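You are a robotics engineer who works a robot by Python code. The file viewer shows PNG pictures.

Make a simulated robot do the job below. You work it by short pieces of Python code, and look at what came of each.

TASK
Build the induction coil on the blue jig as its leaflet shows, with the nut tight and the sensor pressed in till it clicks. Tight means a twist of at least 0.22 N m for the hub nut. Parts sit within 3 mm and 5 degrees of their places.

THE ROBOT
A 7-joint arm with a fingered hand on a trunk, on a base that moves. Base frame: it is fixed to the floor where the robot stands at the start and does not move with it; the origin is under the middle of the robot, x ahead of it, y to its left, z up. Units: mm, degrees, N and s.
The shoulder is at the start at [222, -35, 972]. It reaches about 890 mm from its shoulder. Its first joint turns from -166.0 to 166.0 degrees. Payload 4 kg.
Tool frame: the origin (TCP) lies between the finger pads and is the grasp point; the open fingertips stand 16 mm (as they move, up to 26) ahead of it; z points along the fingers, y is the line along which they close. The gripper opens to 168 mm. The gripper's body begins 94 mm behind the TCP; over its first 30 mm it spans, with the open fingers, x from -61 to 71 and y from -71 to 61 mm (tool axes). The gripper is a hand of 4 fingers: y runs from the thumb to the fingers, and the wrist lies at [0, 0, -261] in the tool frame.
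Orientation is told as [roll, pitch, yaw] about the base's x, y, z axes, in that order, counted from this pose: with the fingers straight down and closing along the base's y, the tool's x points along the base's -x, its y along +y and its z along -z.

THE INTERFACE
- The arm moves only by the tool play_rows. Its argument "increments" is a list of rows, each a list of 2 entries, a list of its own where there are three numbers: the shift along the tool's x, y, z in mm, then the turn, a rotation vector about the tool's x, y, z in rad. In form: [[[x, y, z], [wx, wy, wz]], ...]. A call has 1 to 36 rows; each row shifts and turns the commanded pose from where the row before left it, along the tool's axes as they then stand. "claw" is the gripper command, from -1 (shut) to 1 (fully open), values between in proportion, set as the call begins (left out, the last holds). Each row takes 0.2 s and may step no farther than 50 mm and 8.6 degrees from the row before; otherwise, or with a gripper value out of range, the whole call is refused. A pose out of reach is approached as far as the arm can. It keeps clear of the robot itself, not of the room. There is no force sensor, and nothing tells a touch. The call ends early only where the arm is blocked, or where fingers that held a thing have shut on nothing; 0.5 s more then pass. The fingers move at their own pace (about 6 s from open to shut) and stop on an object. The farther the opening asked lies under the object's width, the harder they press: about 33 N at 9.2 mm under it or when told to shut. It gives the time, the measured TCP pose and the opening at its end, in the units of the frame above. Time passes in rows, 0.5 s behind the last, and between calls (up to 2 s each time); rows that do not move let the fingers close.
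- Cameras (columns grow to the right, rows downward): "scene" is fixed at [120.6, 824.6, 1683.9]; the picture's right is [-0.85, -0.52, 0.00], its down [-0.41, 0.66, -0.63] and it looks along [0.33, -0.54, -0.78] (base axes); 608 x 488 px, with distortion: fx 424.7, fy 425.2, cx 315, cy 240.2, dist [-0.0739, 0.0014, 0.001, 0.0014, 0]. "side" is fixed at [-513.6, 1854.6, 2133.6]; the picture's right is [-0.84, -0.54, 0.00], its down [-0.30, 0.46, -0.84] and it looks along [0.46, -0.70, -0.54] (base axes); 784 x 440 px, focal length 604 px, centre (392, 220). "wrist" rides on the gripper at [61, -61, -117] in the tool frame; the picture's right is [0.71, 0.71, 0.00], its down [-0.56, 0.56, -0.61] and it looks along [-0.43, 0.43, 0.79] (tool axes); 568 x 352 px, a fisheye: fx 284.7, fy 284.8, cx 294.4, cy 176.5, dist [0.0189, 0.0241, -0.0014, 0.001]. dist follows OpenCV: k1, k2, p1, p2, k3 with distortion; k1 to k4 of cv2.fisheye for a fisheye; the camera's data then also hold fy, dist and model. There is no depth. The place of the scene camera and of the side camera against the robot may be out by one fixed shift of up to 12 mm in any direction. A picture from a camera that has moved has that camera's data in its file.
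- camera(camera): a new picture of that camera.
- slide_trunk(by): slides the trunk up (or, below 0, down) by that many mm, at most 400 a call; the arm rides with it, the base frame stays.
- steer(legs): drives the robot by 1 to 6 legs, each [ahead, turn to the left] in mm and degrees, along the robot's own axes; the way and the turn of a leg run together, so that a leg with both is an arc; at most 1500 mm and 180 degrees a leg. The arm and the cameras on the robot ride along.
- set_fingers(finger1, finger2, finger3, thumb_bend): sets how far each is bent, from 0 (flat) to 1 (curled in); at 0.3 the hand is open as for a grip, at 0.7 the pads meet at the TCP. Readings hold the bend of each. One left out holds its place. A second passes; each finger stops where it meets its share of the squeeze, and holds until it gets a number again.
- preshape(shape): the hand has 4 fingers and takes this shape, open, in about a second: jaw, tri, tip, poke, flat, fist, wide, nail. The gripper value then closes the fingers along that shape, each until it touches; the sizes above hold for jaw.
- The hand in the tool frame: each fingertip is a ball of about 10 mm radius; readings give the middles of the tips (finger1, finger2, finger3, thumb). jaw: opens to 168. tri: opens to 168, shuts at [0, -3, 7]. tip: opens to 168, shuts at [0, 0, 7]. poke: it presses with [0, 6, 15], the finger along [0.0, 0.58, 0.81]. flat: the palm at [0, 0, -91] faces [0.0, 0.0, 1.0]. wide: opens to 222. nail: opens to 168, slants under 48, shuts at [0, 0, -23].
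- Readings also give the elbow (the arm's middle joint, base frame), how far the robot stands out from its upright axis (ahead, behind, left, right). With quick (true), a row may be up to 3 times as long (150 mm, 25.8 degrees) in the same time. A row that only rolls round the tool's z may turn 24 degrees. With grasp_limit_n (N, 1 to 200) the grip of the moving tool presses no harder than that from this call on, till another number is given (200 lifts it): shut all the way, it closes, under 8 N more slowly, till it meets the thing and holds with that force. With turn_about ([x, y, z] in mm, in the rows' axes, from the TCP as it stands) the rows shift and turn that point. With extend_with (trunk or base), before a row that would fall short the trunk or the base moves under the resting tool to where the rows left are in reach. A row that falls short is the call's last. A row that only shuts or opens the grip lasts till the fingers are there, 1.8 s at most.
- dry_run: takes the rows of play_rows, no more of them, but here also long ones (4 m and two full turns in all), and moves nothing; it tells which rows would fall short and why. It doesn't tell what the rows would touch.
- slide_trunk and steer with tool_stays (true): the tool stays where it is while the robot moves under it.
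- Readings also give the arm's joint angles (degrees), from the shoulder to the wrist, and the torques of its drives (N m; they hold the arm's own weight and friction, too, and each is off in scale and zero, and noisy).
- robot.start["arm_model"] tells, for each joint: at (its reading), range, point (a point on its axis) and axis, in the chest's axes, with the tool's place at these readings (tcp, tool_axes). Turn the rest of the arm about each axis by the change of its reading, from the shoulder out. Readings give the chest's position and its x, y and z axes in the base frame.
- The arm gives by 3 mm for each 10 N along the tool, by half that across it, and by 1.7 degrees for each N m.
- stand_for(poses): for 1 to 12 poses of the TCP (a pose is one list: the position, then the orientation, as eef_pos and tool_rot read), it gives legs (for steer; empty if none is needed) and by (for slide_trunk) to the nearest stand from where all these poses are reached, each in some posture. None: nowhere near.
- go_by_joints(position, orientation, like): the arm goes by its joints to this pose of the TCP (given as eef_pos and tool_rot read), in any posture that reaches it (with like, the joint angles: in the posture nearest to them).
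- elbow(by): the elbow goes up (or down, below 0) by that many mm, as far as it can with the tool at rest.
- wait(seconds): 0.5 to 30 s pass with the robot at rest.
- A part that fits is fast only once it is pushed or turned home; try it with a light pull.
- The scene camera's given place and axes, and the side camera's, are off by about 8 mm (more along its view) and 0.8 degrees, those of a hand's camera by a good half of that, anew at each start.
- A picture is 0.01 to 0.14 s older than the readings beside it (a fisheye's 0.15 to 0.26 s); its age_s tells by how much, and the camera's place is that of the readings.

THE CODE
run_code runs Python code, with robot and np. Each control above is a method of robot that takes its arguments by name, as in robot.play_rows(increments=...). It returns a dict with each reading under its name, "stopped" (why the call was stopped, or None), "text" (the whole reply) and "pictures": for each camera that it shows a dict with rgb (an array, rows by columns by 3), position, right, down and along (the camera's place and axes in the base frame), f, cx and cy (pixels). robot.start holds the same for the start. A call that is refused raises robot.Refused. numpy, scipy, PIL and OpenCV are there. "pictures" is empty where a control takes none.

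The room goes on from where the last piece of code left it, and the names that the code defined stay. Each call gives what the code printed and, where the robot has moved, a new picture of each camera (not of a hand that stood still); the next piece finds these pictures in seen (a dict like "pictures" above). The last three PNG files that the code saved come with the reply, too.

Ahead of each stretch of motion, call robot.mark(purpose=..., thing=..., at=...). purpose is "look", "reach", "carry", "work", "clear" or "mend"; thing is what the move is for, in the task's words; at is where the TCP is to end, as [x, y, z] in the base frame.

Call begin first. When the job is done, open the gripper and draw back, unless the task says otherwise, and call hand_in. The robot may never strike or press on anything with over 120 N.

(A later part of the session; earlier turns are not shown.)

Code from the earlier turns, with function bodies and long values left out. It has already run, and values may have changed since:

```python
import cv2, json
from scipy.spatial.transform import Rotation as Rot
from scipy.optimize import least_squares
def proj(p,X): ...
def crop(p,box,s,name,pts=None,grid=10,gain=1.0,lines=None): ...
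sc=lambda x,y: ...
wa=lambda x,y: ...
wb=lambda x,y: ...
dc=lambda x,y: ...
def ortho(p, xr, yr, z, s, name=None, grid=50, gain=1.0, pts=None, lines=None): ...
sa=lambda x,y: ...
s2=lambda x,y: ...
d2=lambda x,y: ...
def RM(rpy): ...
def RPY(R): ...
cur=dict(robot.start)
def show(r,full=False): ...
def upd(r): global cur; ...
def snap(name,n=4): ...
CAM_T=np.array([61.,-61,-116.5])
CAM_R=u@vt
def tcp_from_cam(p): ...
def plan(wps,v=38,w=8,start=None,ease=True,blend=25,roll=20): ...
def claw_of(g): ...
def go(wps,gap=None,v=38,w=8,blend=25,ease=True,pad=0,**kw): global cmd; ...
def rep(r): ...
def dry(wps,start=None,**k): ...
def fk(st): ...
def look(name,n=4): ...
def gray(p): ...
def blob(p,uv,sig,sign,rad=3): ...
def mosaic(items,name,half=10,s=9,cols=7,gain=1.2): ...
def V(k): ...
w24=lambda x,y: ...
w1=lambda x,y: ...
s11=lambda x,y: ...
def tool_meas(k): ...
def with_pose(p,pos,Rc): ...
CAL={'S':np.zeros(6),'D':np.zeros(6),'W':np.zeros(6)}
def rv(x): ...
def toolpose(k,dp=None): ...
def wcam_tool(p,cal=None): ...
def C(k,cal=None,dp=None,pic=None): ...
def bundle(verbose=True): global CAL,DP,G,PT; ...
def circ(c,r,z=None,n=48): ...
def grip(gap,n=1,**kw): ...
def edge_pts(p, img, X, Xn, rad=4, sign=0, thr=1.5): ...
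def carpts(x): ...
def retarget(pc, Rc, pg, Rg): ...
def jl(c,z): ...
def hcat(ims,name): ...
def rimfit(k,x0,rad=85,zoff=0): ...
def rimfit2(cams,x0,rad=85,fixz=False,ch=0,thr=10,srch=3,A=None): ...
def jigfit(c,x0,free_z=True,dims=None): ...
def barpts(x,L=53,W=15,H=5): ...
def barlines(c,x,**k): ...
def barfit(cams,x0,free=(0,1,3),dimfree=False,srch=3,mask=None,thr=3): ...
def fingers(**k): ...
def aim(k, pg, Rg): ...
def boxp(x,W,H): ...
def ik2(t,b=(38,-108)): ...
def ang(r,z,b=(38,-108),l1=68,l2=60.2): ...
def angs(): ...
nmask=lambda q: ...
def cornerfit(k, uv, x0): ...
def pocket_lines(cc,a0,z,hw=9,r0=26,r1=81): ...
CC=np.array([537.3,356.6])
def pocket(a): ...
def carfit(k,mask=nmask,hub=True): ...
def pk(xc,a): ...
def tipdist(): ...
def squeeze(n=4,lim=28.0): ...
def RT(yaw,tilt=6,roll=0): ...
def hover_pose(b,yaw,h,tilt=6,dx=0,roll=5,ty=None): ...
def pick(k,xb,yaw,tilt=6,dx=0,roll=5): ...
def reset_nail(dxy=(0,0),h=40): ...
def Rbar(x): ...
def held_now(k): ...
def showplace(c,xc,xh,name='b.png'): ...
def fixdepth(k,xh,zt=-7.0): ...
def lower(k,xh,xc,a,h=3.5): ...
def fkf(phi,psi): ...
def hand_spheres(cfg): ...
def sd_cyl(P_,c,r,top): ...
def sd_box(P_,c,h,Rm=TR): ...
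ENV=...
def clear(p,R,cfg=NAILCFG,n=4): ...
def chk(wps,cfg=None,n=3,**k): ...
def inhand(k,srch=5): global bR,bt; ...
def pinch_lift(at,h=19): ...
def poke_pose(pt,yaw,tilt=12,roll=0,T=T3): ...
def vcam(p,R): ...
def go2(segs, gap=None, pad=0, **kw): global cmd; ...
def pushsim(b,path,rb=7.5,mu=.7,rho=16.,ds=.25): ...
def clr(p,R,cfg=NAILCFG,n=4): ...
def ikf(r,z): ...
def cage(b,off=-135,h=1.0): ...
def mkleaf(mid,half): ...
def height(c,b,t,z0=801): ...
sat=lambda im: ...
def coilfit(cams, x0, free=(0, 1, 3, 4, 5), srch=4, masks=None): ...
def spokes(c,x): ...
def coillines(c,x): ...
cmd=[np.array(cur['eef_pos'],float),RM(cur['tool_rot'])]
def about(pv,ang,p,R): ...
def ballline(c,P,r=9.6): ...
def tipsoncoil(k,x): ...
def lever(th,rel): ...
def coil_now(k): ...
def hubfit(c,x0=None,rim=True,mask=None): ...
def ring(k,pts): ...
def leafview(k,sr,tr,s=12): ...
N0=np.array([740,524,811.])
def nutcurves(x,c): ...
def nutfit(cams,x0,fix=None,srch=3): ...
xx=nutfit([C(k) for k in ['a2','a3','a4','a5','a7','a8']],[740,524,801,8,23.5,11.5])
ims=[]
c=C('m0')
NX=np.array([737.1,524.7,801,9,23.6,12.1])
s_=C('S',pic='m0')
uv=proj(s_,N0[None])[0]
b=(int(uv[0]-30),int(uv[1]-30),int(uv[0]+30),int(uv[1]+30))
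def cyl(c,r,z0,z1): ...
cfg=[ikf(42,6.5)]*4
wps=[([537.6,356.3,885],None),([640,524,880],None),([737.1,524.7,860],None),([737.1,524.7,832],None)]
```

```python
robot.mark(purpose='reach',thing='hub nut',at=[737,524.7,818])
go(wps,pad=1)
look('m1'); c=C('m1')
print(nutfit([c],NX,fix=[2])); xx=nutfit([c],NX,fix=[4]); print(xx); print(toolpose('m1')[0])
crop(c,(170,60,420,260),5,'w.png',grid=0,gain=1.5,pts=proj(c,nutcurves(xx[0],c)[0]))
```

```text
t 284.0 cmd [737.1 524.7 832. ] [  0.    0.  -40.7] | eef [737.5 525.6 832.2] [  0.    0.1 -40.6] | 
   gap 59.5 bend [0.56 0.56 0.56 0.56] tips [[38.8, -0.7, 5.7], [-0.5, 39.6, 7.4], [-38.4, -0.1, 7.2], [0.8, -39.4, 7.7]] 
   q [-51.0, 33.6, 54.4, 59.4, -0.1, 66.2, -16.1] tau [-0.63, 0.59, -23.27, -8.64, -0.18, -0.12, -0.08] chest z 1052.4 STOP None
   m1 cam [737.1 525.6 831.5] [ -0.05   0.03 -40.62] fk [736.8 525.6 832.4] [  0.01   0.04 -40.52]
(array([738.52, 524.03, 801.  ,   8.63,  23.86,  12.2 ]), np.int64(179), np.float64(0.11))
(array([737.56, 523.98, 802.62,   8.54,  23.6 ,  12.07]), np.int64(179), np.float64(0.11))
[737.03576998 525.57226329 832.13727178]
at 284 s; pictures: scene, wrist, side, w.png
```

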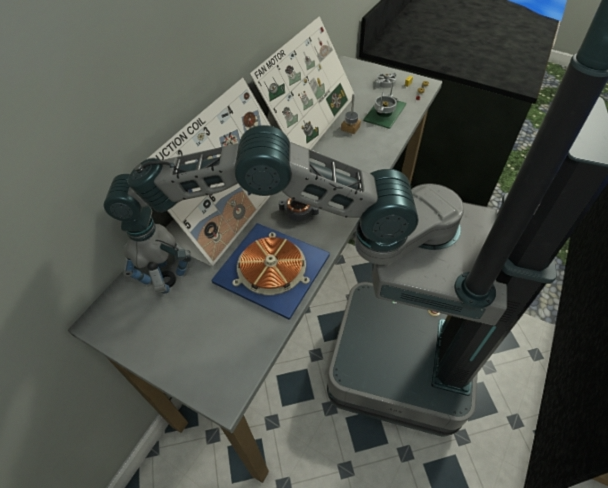

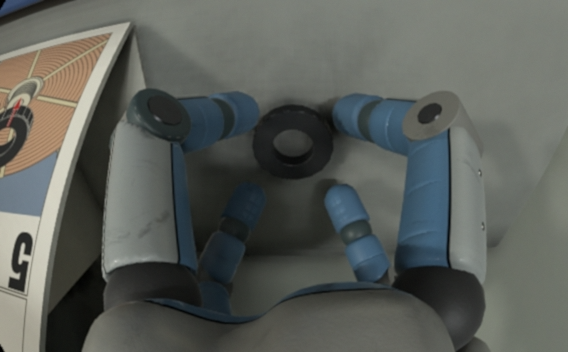

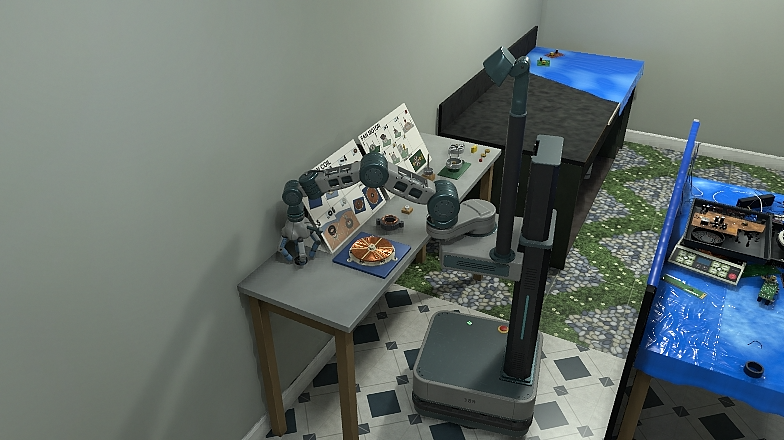

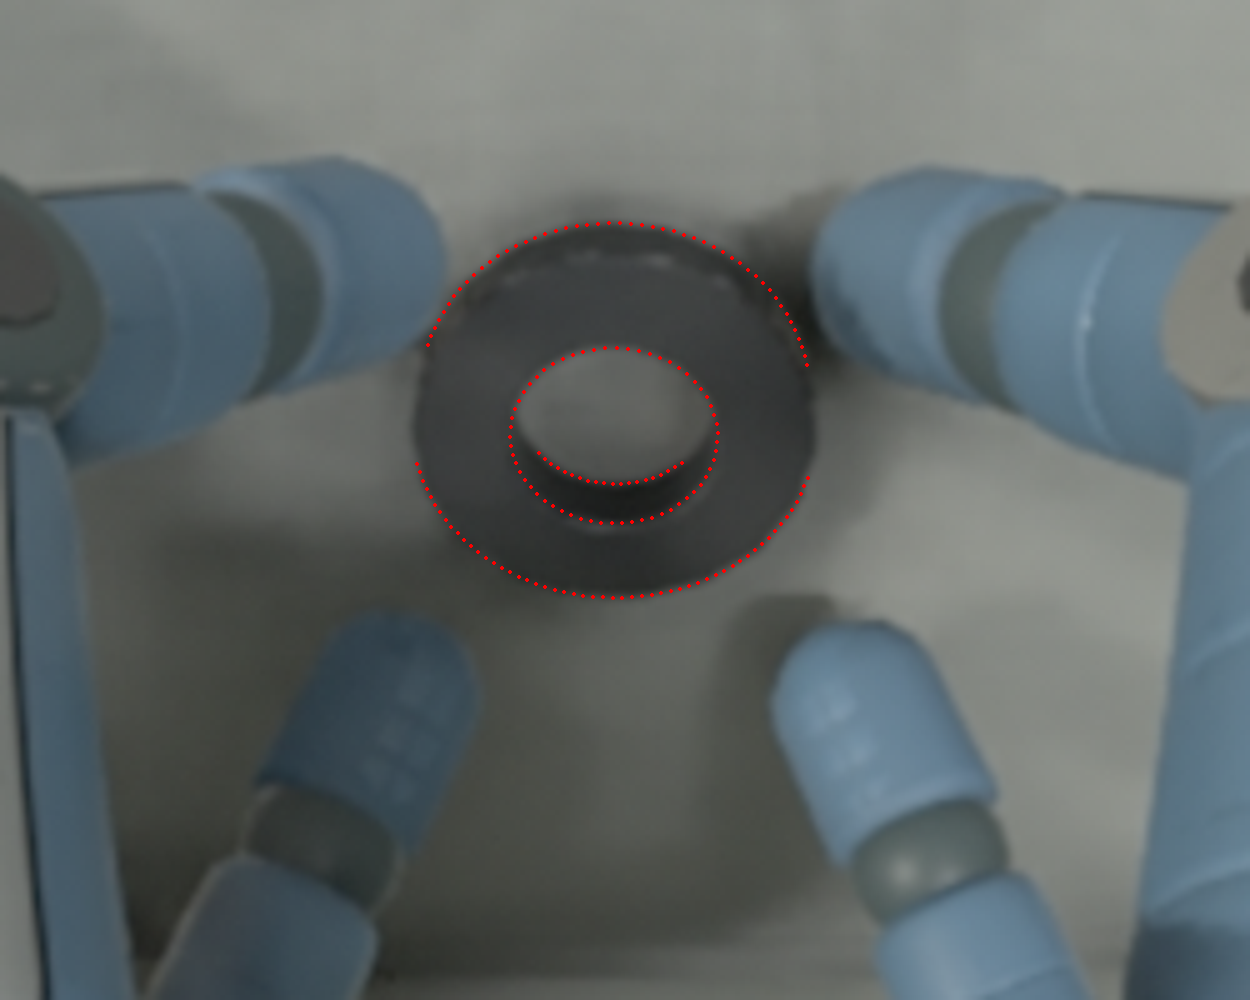

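```python
go([([738.1,523.3,817.3],None)],v=8)
grip(0,1,grasp_limit_n=16)
look('m2'); c=C('m2'); NX=np.array([738.3,524,801,8.7,23.86,12.2])
xx=nutfit([c],NX,fix=[4]); print(xx); p,R=toolpose('m2'); print(p,R.T@(xx[0][:3]-p))
crop(c,(170,60,420,260),5,'w.png',grid=0,gain=1.5,pts=proj(c,nutcurves(xx[0],c)[0]))
```

```text
t 284.8 cmd [738.1 523.3 817.3] [  0.    0.  -40.7] | eef [738.  525.4 818.2] [  0.    0.  -40.6] | 
   gap 59.3 bend [0.56 0.56 0.56 0.56] tips [[38.8, -0.7, 5.7], [-0.5, 39.6, 7.4], [-38.4, -0.1, 7.2], [0.8, -39.4, 7.7]] 
   q [-50.9, 33.6, 55.7, 60.0, 0.0, 64.4, -16.2] tau [1.45, 0.49, -21.49, -7.95, 0.11, -0.2, -0.15] chest z 1052.4 STOP None
t 286.2 cmd [738.1 523.3 817.3] [  0.    0.  -40.7] | eef [738.2 523.7 817.3] [  0.1  -0.1 -40.6] | 
   gap 42.3 bend [0.6  0.6  0.61 0.6 ] tips [[30.3, 0.3, 5.2], [-0.4, 30.8, 5.7], [-30.0, -0.1, 6.5], [0.0, -28.5, 6.6]] 
   q [-50.9, 33.7, 55.6, 60.1, 0.0, 64.3, -16.3] tau [-0.67, 0.59, -21.59, -7.54, -0.22, -0.09, -0.07] chest z 1052.3 STOP None
   m2 cam [739.3 525.2 817.1] [  0.03   0.01 -40.48] fk [737.7 523.5 818.5] [  0.01  -0.01 -40.61]
(array([739.11, 525.29, 800.44,   8.58,  23.86,  12.17]), np.int64(163), np.float64(0.21))
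[738.24377886 523.99849629 817.83342752] [ 0.19158897  1.5306047  17.39454468]
at 286 s; pictures: scene, wrist, side, w.png
```

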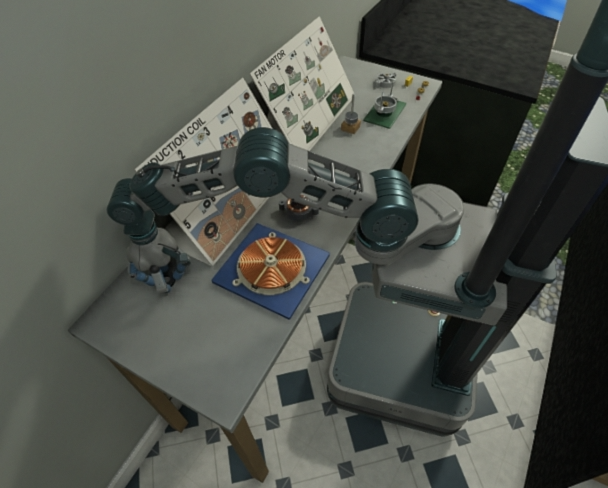

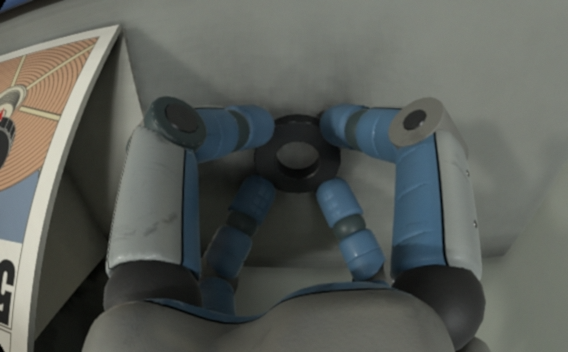

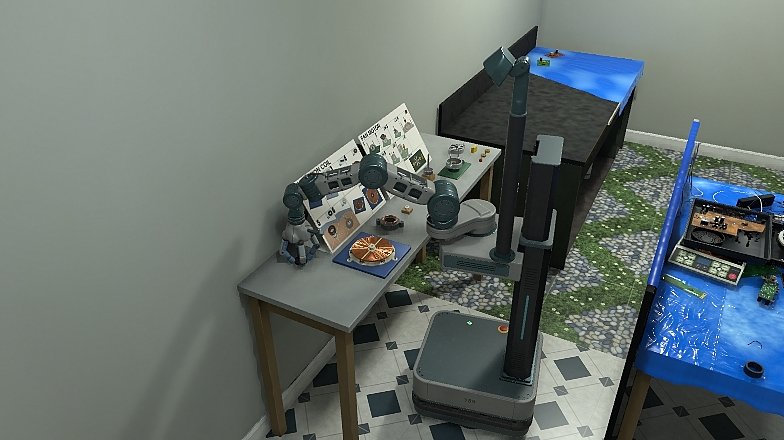

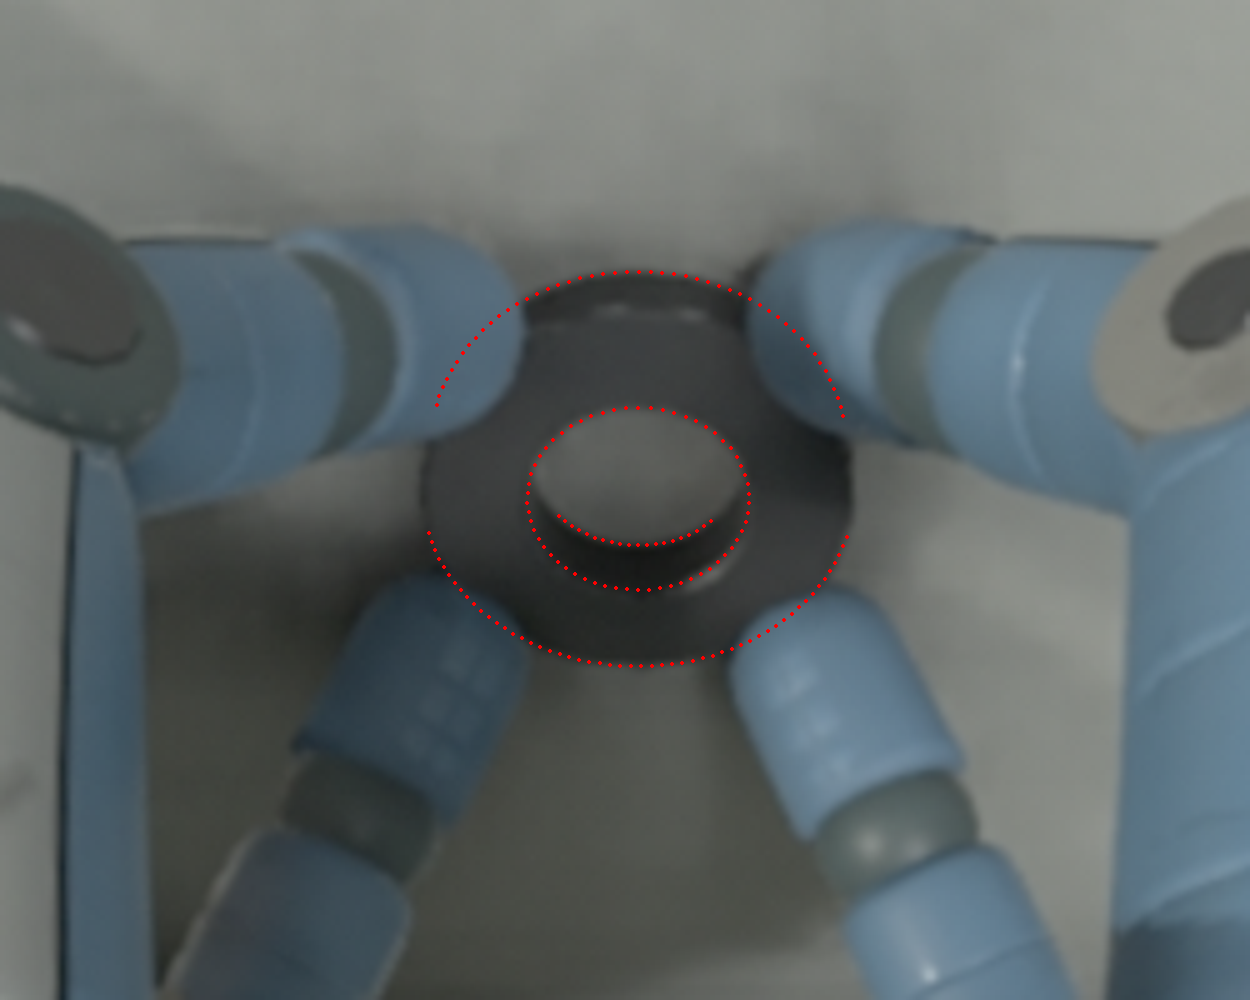

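```python
robot.mark(purpose='carry',thing='hub nut',at=[537.4,356.6,860])
go([([738.1,523.3,826],None)],v=5)
def inhand(k):
    c=C(k); p,R=toolpose(k); x0=np.r_[p+R@np.array([0.2,1.5,17.4]),8.6,23.86,12.2]
    xx=nutfit([c],x0,fix=[4]); t=R.T@(xx[0][:3]-p); print(xx,'in tool',t.round(2)); return xx[0],t
look('m3'); x,t=inhand('m3'); c=C('m3')
crop(c,(170,60,420,260),5,'w.png',grid=0,gain=1.5,pts=proj(c,nutcurves(x,c)[0]))
```

```text
t 287.3 cmd [738.1 523.3 826. ] [  0.    0.  -40.7] | eef [737.2 523.3 825.4] [  0.1  -0.1 -40.6] | 
   gap 42.3 bend [0.6  0.6  0.61 0.6 ] tips [[30.3, 0.3, 5.2], [-0.4, 30.8, 5.7], [-28.4, 0.3, 6.4], [-0.2, -27.7, 6.2]] 
   q [-50.9, 33.7, 54.6, 60.4, 0.0, 65.1, -16.3] tau [-0.47, 0.71, -22.85, -8.49, -0.03, 0.1, -0.15] chest z 1052.4 STOP None
   m3 cam [739.  523.4 827.2] [ -0.06  -0.01 -40.59] fk [736.7 522.8 825.8] [ -0.1    0.02 -40.61]
(array([738.65, 524.4 , 807.22,   9.12,  23.86,  12.18]), np.int64(156), np.float64(0.29)) in tool [-0.1   1.85 18.82]
at 287 s; pictures: scene, wrist, side, w.png
```

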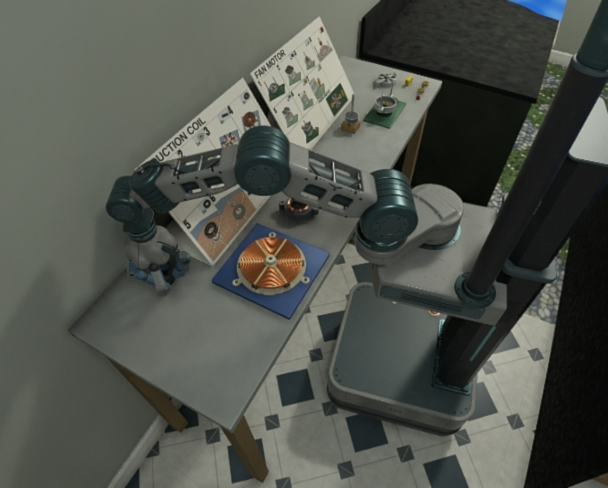

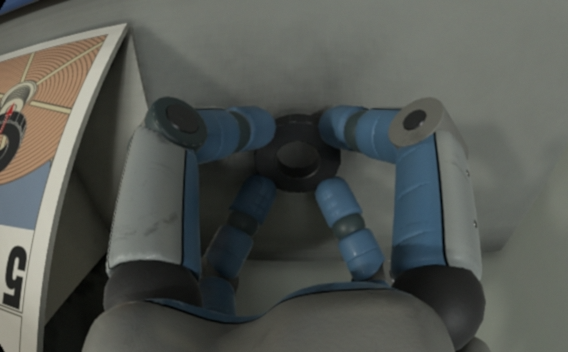

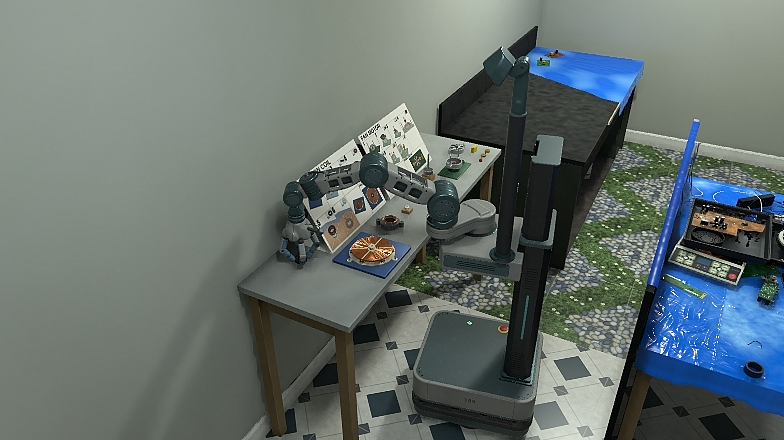

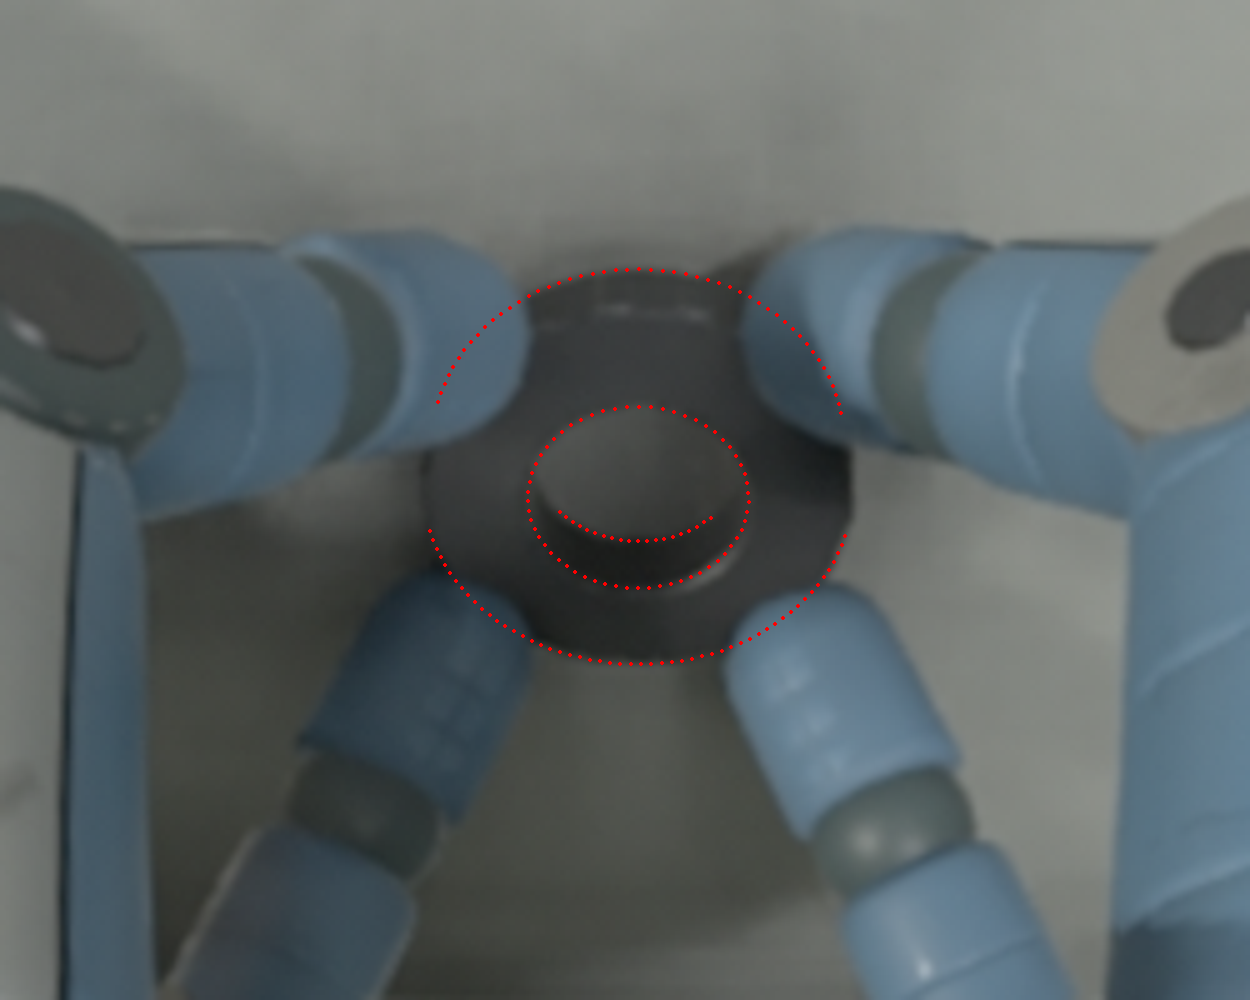

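```python
upd(robot.wait(seconds=1.0)); rep(cur)
look('m4'); x,t=inhand('m4')
def flow(k1,k2,box):
    a=np.asarray(V(k1)['rgb'],np.float32).mean(2); b=np.asarray(V(k2)['rgb'],np.float32).mean(2)
    T=a[box[1]:box[3],box[0]:box[2]]; W=np.array([[1,0,box[0]],[0,1,box[1]]],np.float32)
    cc,W=cv2.findTransformECC(T,b,W,cv2.MOTION_TRANSLATION,(3,100,1e-6),None,1); return (W[:,2]-box[:2]).round(2),round(cc,3)
for k1,k2 in(('m2','m3'),('m3','m4')):
    print(k1,k2,flow(k1,k2,(285,118,315,127)),flow(k1,k2,(303,170,320,182)),flow(k1,k2,(312,172,350,205)),flow(k1,k2,(240,172,280,205)))
hcat([crop(V(k),(230,90,370,220),4,None,grid=10,gain=1.7) for k in('m2','m3','m4')],'w.png')
```

```text
t 288.3 cmd [738.1 523.3 826. ] [  0.    0.  -40.7] | eef [737.2 523.2 825.4] [  0.1  -0.1 -40.6] | 
   gap 42.3 bend [0.6  0.6  0.61 0.6 ] tips [[30.3, 0.3, 5.2], [-0.4, 30.8, 5.7], [-28.4, 0.3, 6.4], [-0.2, -27.7, 6.2]] 
   q [-50.9, 33.7, 54.6, 60.4, 0.0, 65.1, -16.3] tau [0.28, 0.25, -23.03, -8.98, -0.09, -0.02, -0.09] chest z 1052.4 STOP None
   m4 cam [738.9 523.3 827. ] [ -0.07  -0.   -40.59] fk [736.7 522.8 825.8] [ -0.1    0.02 -40.61]
(array([738.66, 524.32, 807.16,   9.1 ,  23.86,  12.18]), np.int64(156), np.float64(0.2)) in tool [-0.13  1.84 18.85]
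m2 m3 (array([ 0.58, -0.61]), 0.848) (array([-0.29, -0.31]), 0.976) (array([-1.54, -0.31]), 0.99) (array([ 2.2 , -0.07]), 0.949)
m3 m4 (array([ 0.01, -0.01]), 0.993) (array([-0.01,  0.02]), 0.999) (array([-0.02,  0.02]), 1.0) (array([0.09, 0.01]), 0.996)
at 288 s; pictures: scene, wrist, side, w.png
```

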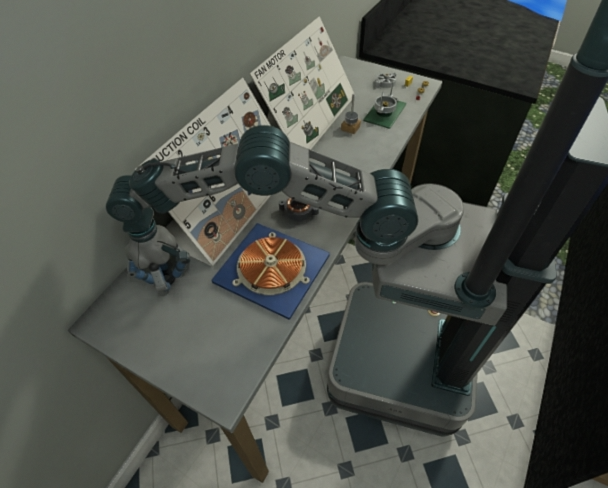

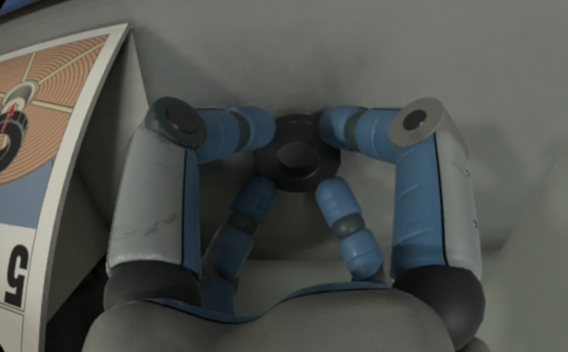

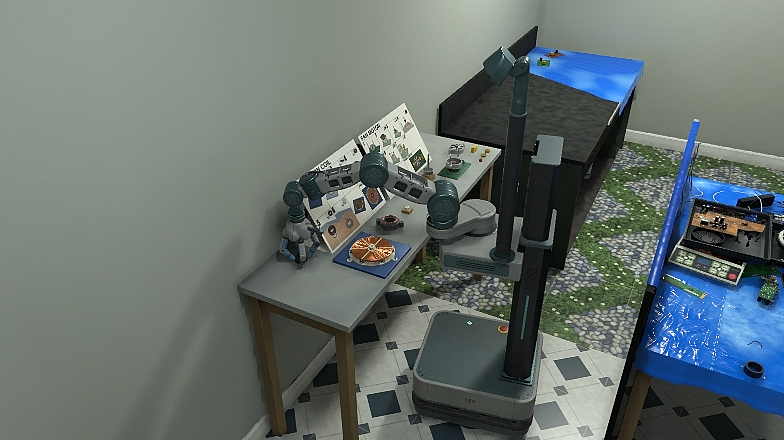

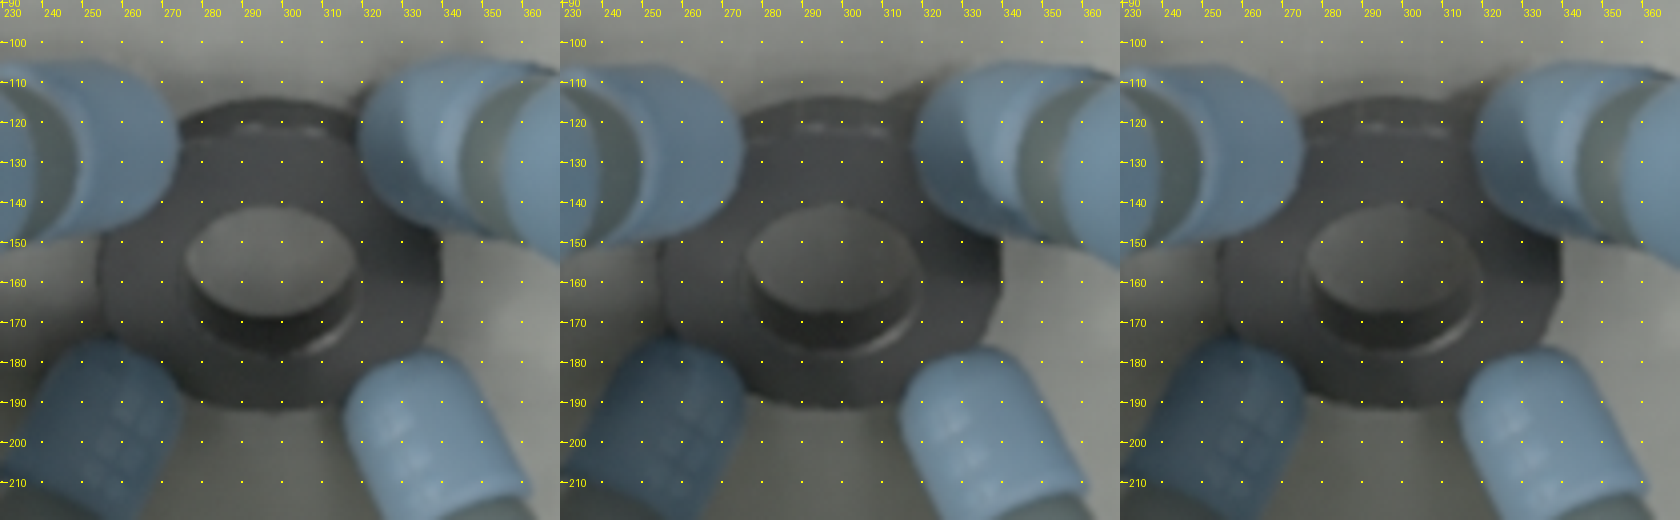

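```python
tn=np.array([0,1.7,18.3]); Rg=RM([0,0,98]); pg=np.r_[CC[:2],843.2+9]-Rg@tn; print(pg)
ENV.pop('nut')
cfg=[ikf(30,6.5)]*4
wps=[([730,523.3,862],[0,0,-32]),([630,500,886],[0,0,10]),([pg[0],pg[1],884],[0,0,90]),(pg,Rg)]
m=chk(wps,cfg,n=6); dry(wps)
if m>10:
    go(wps,pad=1)
    look('m5'); x,t=inhand('m5'); c=C('m5'); print(hubfit(c))
    crop(c,(170,60,420,260),5,'w.png',grid=0,gain=1.5,pts=proj(c,nutcurves(x,c)[0]))
```

```text
[538.98345572 356.83659427 870.5       ]
19 [(16.9, 'hub', 'f2tip', 18), (20.9, 'coil', 'f1tip', 18), (29.6, 'leaf1', 'f4prox', 0), (41.4, 'bjig', 'f1tip', 18), (58.4, 'wall', 'f3prox', 0), (118.0, 'stator', 'f1prox', 18)]
19 every row is in reach
fingertips at the last pose, as now bent (base frame): [[543.0, 328.0, 864.0], [508.0, 353.0, 864.0], [534.0, 386.0, 864.0], [566.0, 361.0, 864.0]]
t 292.7 cmd [539.  356.8 870.5] [ 0.  0. 98.] | eef [537.3 356.7 869.2] [ 0.2 -0.1 97.8] | 
   gap 41.8 bend [0.6  0.6  0.61 0.61] tips [[30.3, 0.3, 5.2], [-0.4, 30.8, 5.7], [-28.4, 0.3, 6.4], [-0.2, -27.7, 6.2]] 
   q [-58.7, 52.0, 2.3, 134.1, -0.1, 43.8, -165.2] tau [0.13, 0.3, -9.23, -7.82, -0.03, -0.1, -0.05] chest z 1052.8 STOP None
   m5 cam [538.5 356.6 870.1] [ 0.11  0.09 97.81] fk [537.2 356.1 870.2] [ 0.21 -0.02 97.86]
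(array([536.7 , 355.23, 853.45,   9.25,  23.86,  12.35]), np.int64(153), np.float64(0.55)) in tool [ 1.04  0.96 16.46]
   carrier [534.87 357.55 817.94] 56 24 0.19
[534.87242528 357.5484299  817.94087219]
at 293 s; pictures: scene, wrist, side, w.png
```

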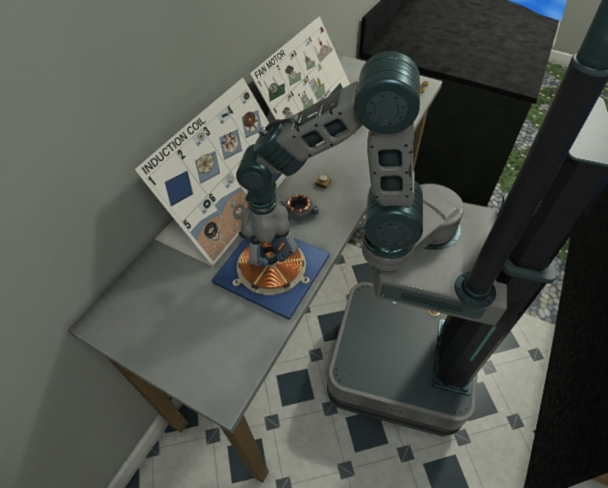

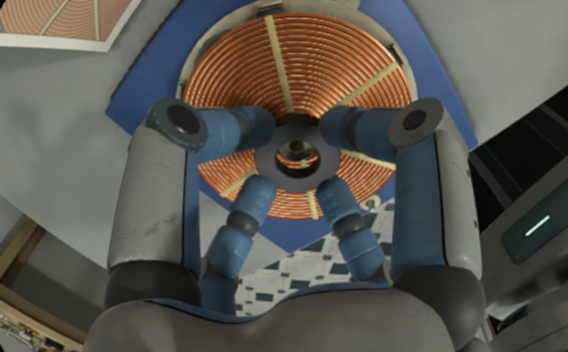

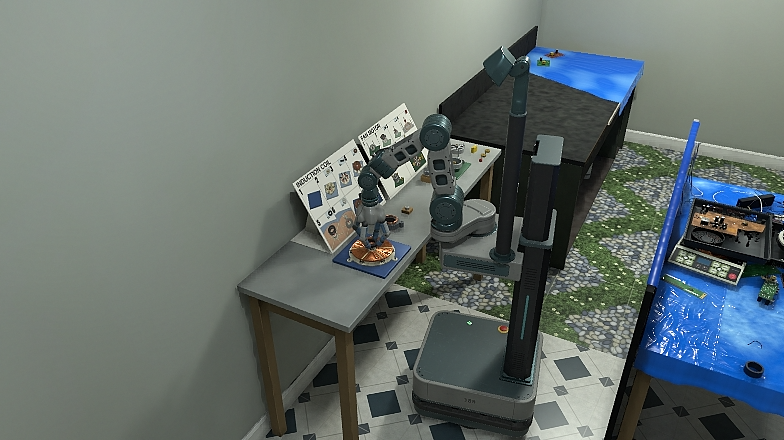

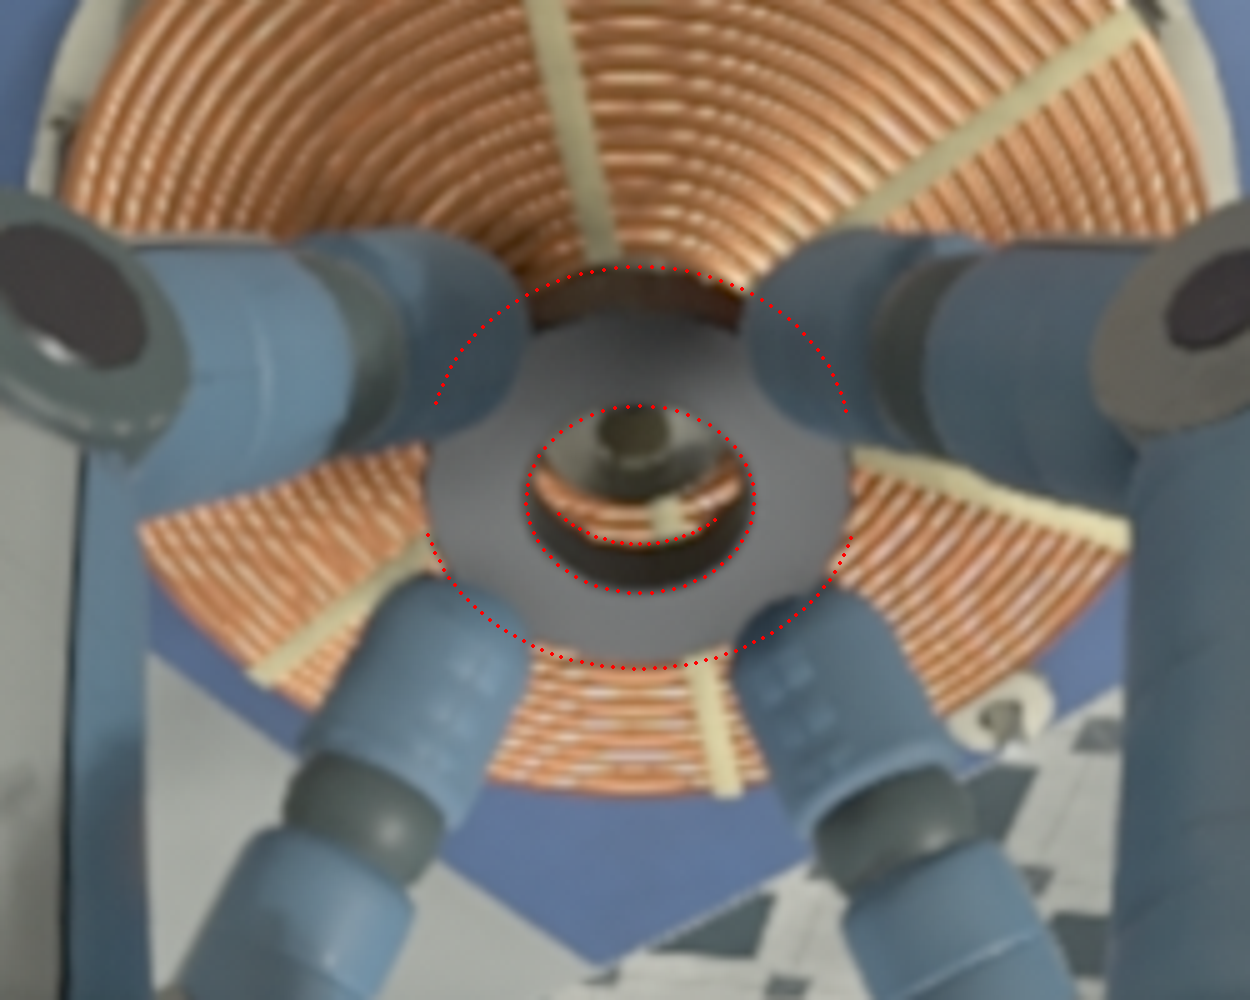

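```python
def TC(k):
    # camera in a frame fixed to the tool: X=-x_tool, Y=y_tool, Z=-z_tool
    R=RM([0,0,0]); c=CAL['W']; return with_pose(V(k),R@(CAM_T+c[:3]),CAM_R@rv(c[3:]).T@R.T)
cop=lambda a:(a[...,0]-a[...,1])/(a.sum(2)+30)*1000
for k,z in(('m0',-17.6),('k14',-20),('m5',-36.5)):
    c=TC(k); p,R=toolpose(k); z=833.5-p[2]
    Rr=RM([0,0,0])@R.T; x0=Rr@(np.r_[CC[:2],833.5]-p)
    f=rimfit2([c],x0,75.5,ch=cop,thr=12); 
    b=rimfit2([c],x0+[0,0,9.7],4.5,fixz=True,ch=1,thr=3,A=np.arange(0,360,10.))
    print(k,p.round(1),x0.round(2),f,b)
for k in('m2','m4','m5'):
    c=TC(k); print(k,nutfit([c],[0,1.6,-18,8.6,23.86,12.2],fix=[2]))
crop(V('m5'),(265,130,330,190),16,'w.png',grid=5,gain=1.7)
```

```text
m0 [537.1 356.8 851.3] [  0.25  -0.05 -17.84] (array([  0.96,   0.2 , -18.93]), np.int64(115), np.float64(0.4)) (array([ 0.55,  0.21, -8.14]), np.int64(36), np.float64(0.11))
k14 [532.3 356.5 836.8] [ 3.39  3.44 -3.51] (array([ 2.88,  3.29, -5.73]), np.int64(177), np.float64(0.85)) (array([3.92, 3.62, 6.19]), np.int64(36), np.float64(0.18))
m5 [537.6 356.4 869.9] [  0.23   0.12 -36.41] (array([  1.48,   1.28, -36.48]), np.int64(120), np.float64(0.41)) (array([  2.  ,   2.93, -26.71]), np.int64(36), np.float64(0.25))
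m2 (array([  0.09,   1.82, -18.  ,   8.61,  23.97,  12.22]), np.int64(163), np.float64(0.2))
m4 (array([ -0.24,   1.46, -18.  ,   9.01,  23.73,  12.11]), np.int64(156), np.float64(0.2))
m5 (array([ -0.35,   1.73, -18.  ,   9.33,  24.2 ,  12.47]), np.int64(154), np.float64(0.54))
at 293 s; pictures: w.png
```

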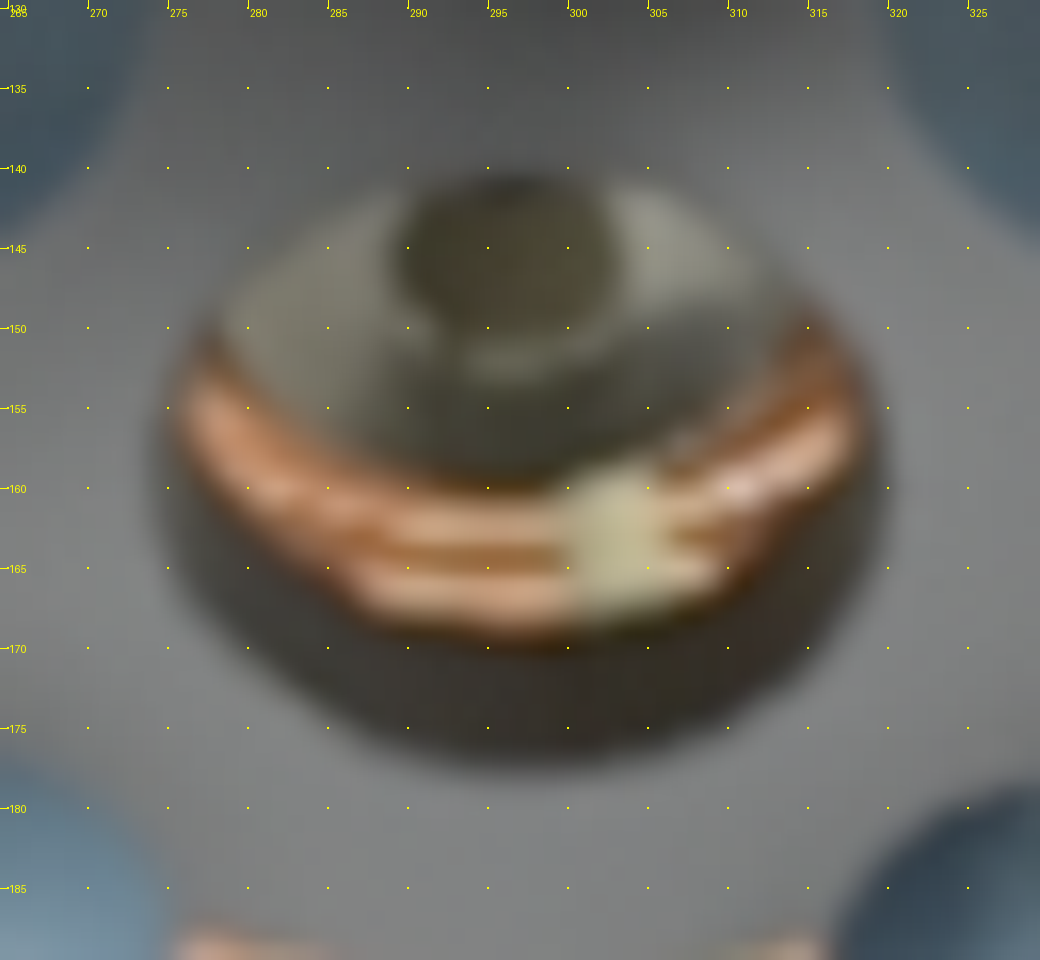

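```python
for k,z in(('m0',-8.14),('m5',-26.7)):
    c=TC(k); b=rimfit2([c],[1,1,z],4.5,fixz=True,ch=1,thr=3,A=np.arange(45-110,45+111,10.),srch=2); print(k,b)
    b2=rimfit2([c],b[0],11.7,fixz=True,ch=cop,thr=8,A=np.arange(45-55,45+56,5.),srch=2); print(b2)
    if k=='m0': i1=crop(c,(262,125,327,185),10,None,grid=5,gain=1.3,lines=[proj(c,circ(b[0],4.5)),proj(c,circ(b[0],11.7))])
    else: i2=crop(c,(262,115,327,175),10,None,grid=5,gain=1.7,lines=[proj(c,circ(b[0],4.5)),proj(c,circ(b[0],11.7))])
hcat([i1,i2],'w.png')
```

```text
m0 (array([ 0.54,  0.14, -8.14]), np.int64(23), np.float64(0.09))
(array([ 0.31,  0.61, -8.14]), np.int64(20), np.float64(0.11))
m5 (array([  1.18,   2.09, -26.7 ]), np.int64(17), np.float64(0.2))
(array([ -0.48,   2.72, -26.7 ]), np.int64(16), np.float64(0.31))
at 293 s; pictures: w.png
```

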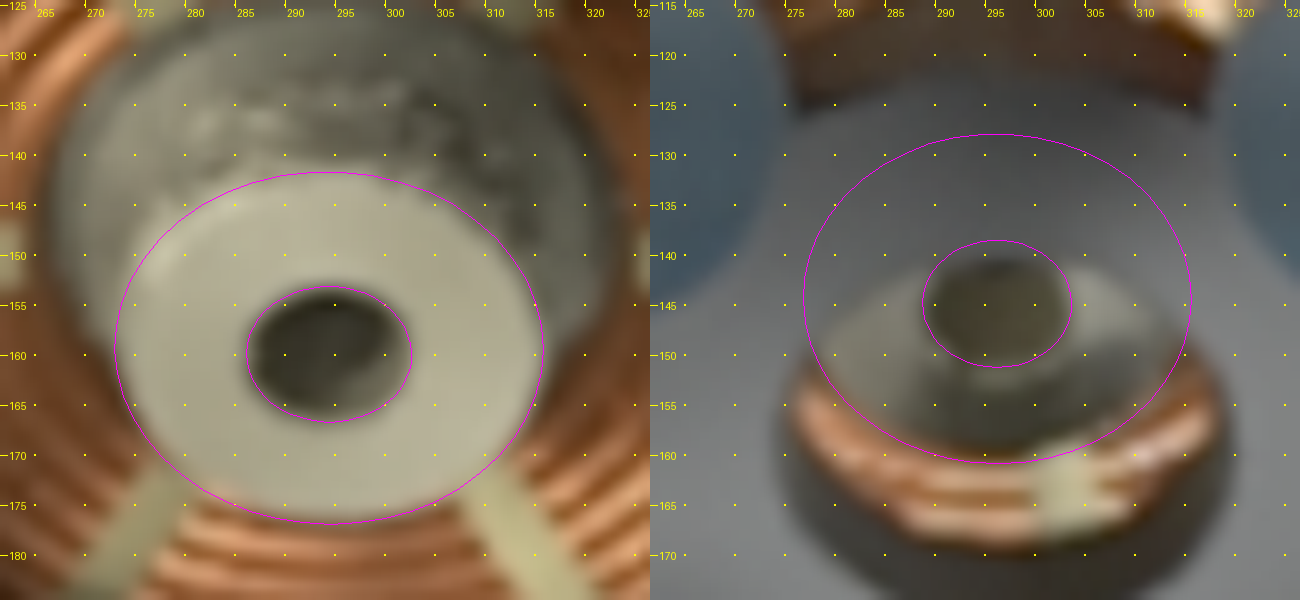

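```python
go([([538.5,357.6,864],None),([538.5,357.6,860],None)],v=4)
def state(k,zn=-18):
    look(k); c=TC(k); p,R=toolpose(k); Rr=RM([0,0,0])@R.T; x0=Rr@(np.r_[CC[:2],833.5]-p)
    f=rimfit2([c],x0,75.5,ch=cop,thr=12); b=rimfit2([c],np.r_[f[0][:2],x0[2]+9.7],4.5,fixz=True,ch=1,thr=3,A=np.arange(0,360,10.))
    n=nutfit([c],[f[0][0],f[0][1],zn,8.8,23.86,12.2],fix=[2])
    print('   pred',x0.round(2),'coil',f[0],'bore',b[0],'nut',n[0]); return f[0],b[0],n[0]
state('m6'); hcat([crop(V(k),(230,90,370,220),5,None,grid=10,gain=1.6) for k in('m5','m6')],'w.png')
```

```text
t 294.0 cmd [538.5 357.6 860. ] [ 0.  0. 98.] | eef [538.2 357.8 859.1] [ 0.2 -0.1 97.7] | 
   gap 41.4 bend [0.6  0.6  0.61 0.61] tips [[30.3, 0.3, 5.2], [-0.4, 30.8, 5.7], [-28.4, 0.3, 6.4], [-0.2, -27.7, 6.2]] 
   q [-58.6, 51.6, 4.2, 134.6, 0.0, 41.4, -164.8] tau [0.3, 0.19, -10.88, -9.01, -0.26, -0.8, -0.08] chest z 1052.8 STOP None
   m6 cam [538.4 357.6 858.5] [ 0.24  0.14 97.71] fk [537.8 357.1 859.3] [ 0.19  0.05 97.69]
   pred [ -0.69   0.78 -25.57] coil [  1.2    1.33 -26.45] bore [  0.2    2.32 -15.87] nut [  0.46   2.52 -18.     7.42  26.64  12.74]
at 294 s; pictures: scene, wrist, side, w.png
```

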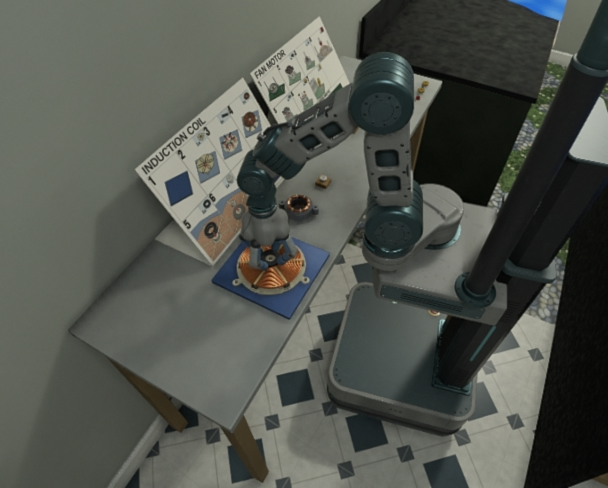

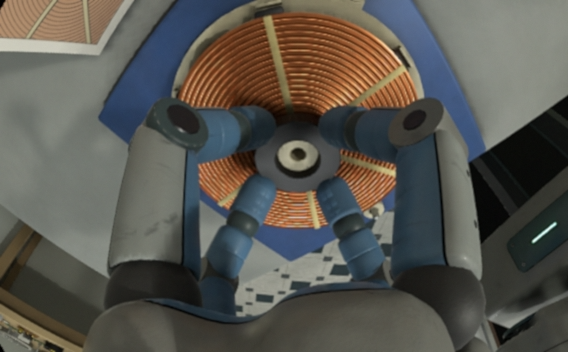

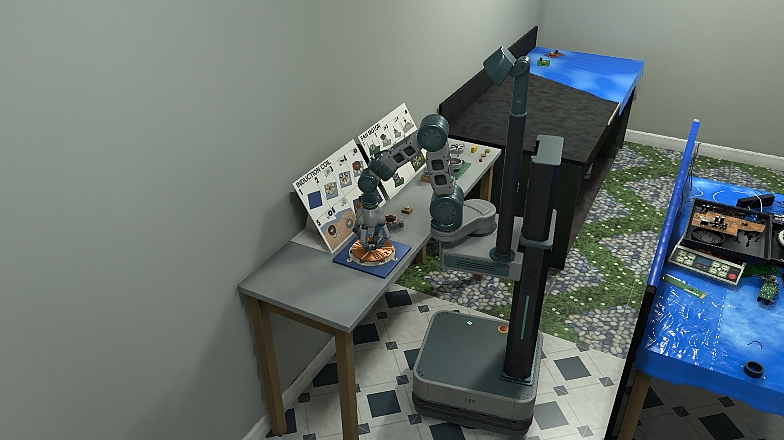

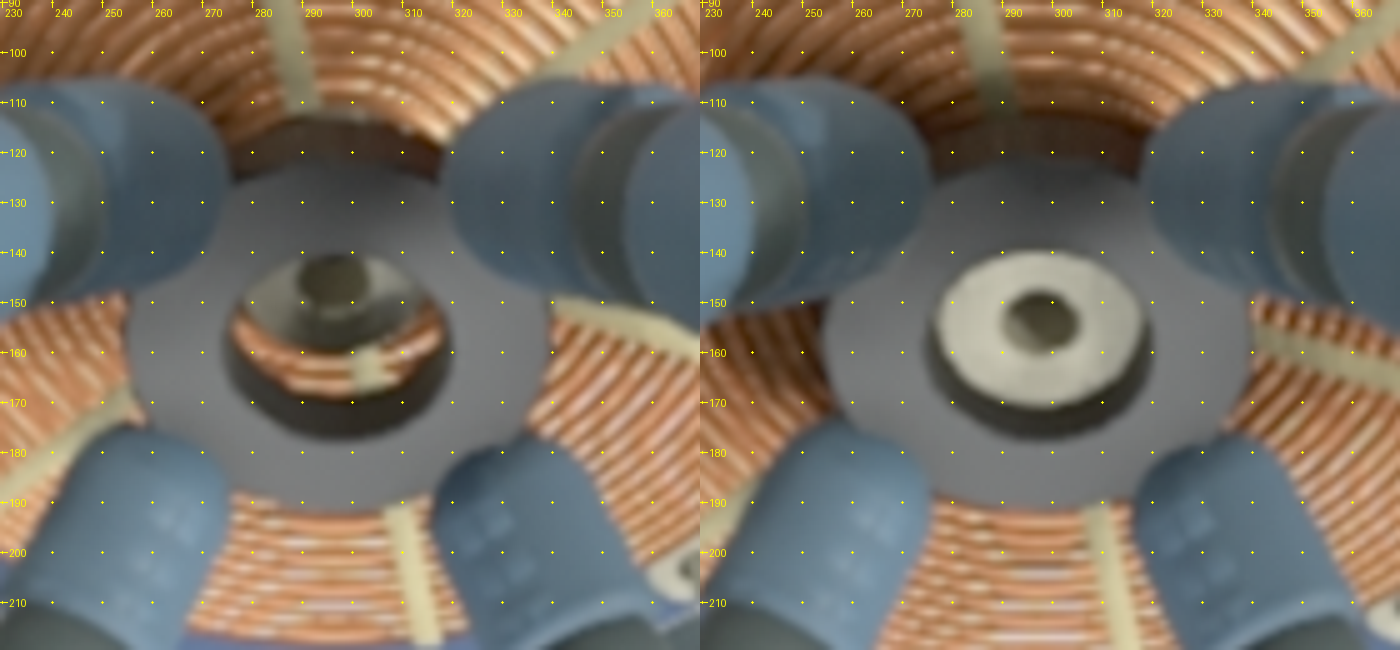

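```python
def screw(ang,dz,ctr=(0,0),step=15,pre=None,gap=None,shift=(0,0),**kw):
    # ang>0: clockwise seen from above; ctr: axis in tool x,y; dz down; shift: world xy added on the way
    global cmd
    n=int(np.ceil(abs(ang)/step+1)) if abs(ang)>step else 1; ww=np.ones(n)
    if n>2: ww[0]=.55; ww[-1]=.45
    fs=np.cumsum(ww)/ww.sum(); p0,R0=cmd[0].copy(),cmd[1].copy(); c=np.array([ctr[0],ctr[1],0.]); A=p0+R0@c
    rows=list(pre or []); pp,RR=p0,R0
    for f in fs:
        R=R0@Rot.from_rotvec([0,0,np.radians(ang*f)]).as_matrix(); p=A-R@c+np.array([shift[0],shift[1],-dz])*f
        w=Rot.from_matrix(RR.T@R).as_rotvec()
        rows.append([(RR.T@(p-pp)).tolist(),[0,0,float(w[2])]]); pp,RR=p,R
    if gap is not None: kw['claw']=claw_of(gap)
    r=upd(robot.play_rows(increments=rows,**kw)); cmd=[pp,RR]; cur['cmd']=(pp.copy(),RR.copy())
    if r['stopped']: print(r['text'])
    rep(r); return r
robot.mark(purpose='work',thing='hub nut',at=[537.4,356.6,852])
screw(120,2.5,ctr=(0,1.7))
state('m7'); hcat([crop(V(k),(230,90,370,220),5,None,grid=10,gain=1.6) for k in('m6','m7')],'w.png')
```

```text
t 296.3 cmd [536.2 355.8 857.5] [  0.   0. -22.] | eef [535.  357.4 858.9] [  0.1  -0.2 -22.3] | 
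   gap 41.5 bend [0.61 0.6  0.61 0.61] tips [[30.3, 0.3, 5.2], [-0.4, 30.8, 5.7], [-29.4, 0.3, 7.2], [0.7, -28.9, 6.9]] 
   q [-68.2, 64.3, 7.8, 129.9, 0.0, 42.2, -47.8] tau [-1.4, -0.88, -10.67, -7.2, -1.09, 0.01, -0.1] chest z 1052.0 STOP None
   m7 cam [535.4 356.9 858.7] [  0.     0.02 -22.31] fk [535.8 355.8 858.7] [  0.08  -0.07 -22.42]
   pred [  1.58   0.78 -25.25] coil [  0.47   1.16 -25.97] bore [  0.55   1.93 -15.55] nut [  0.89   2.7  -18.     6.15  24.74  12.74]
at 296 s; pictures: scene, wrist, side, w.png
```

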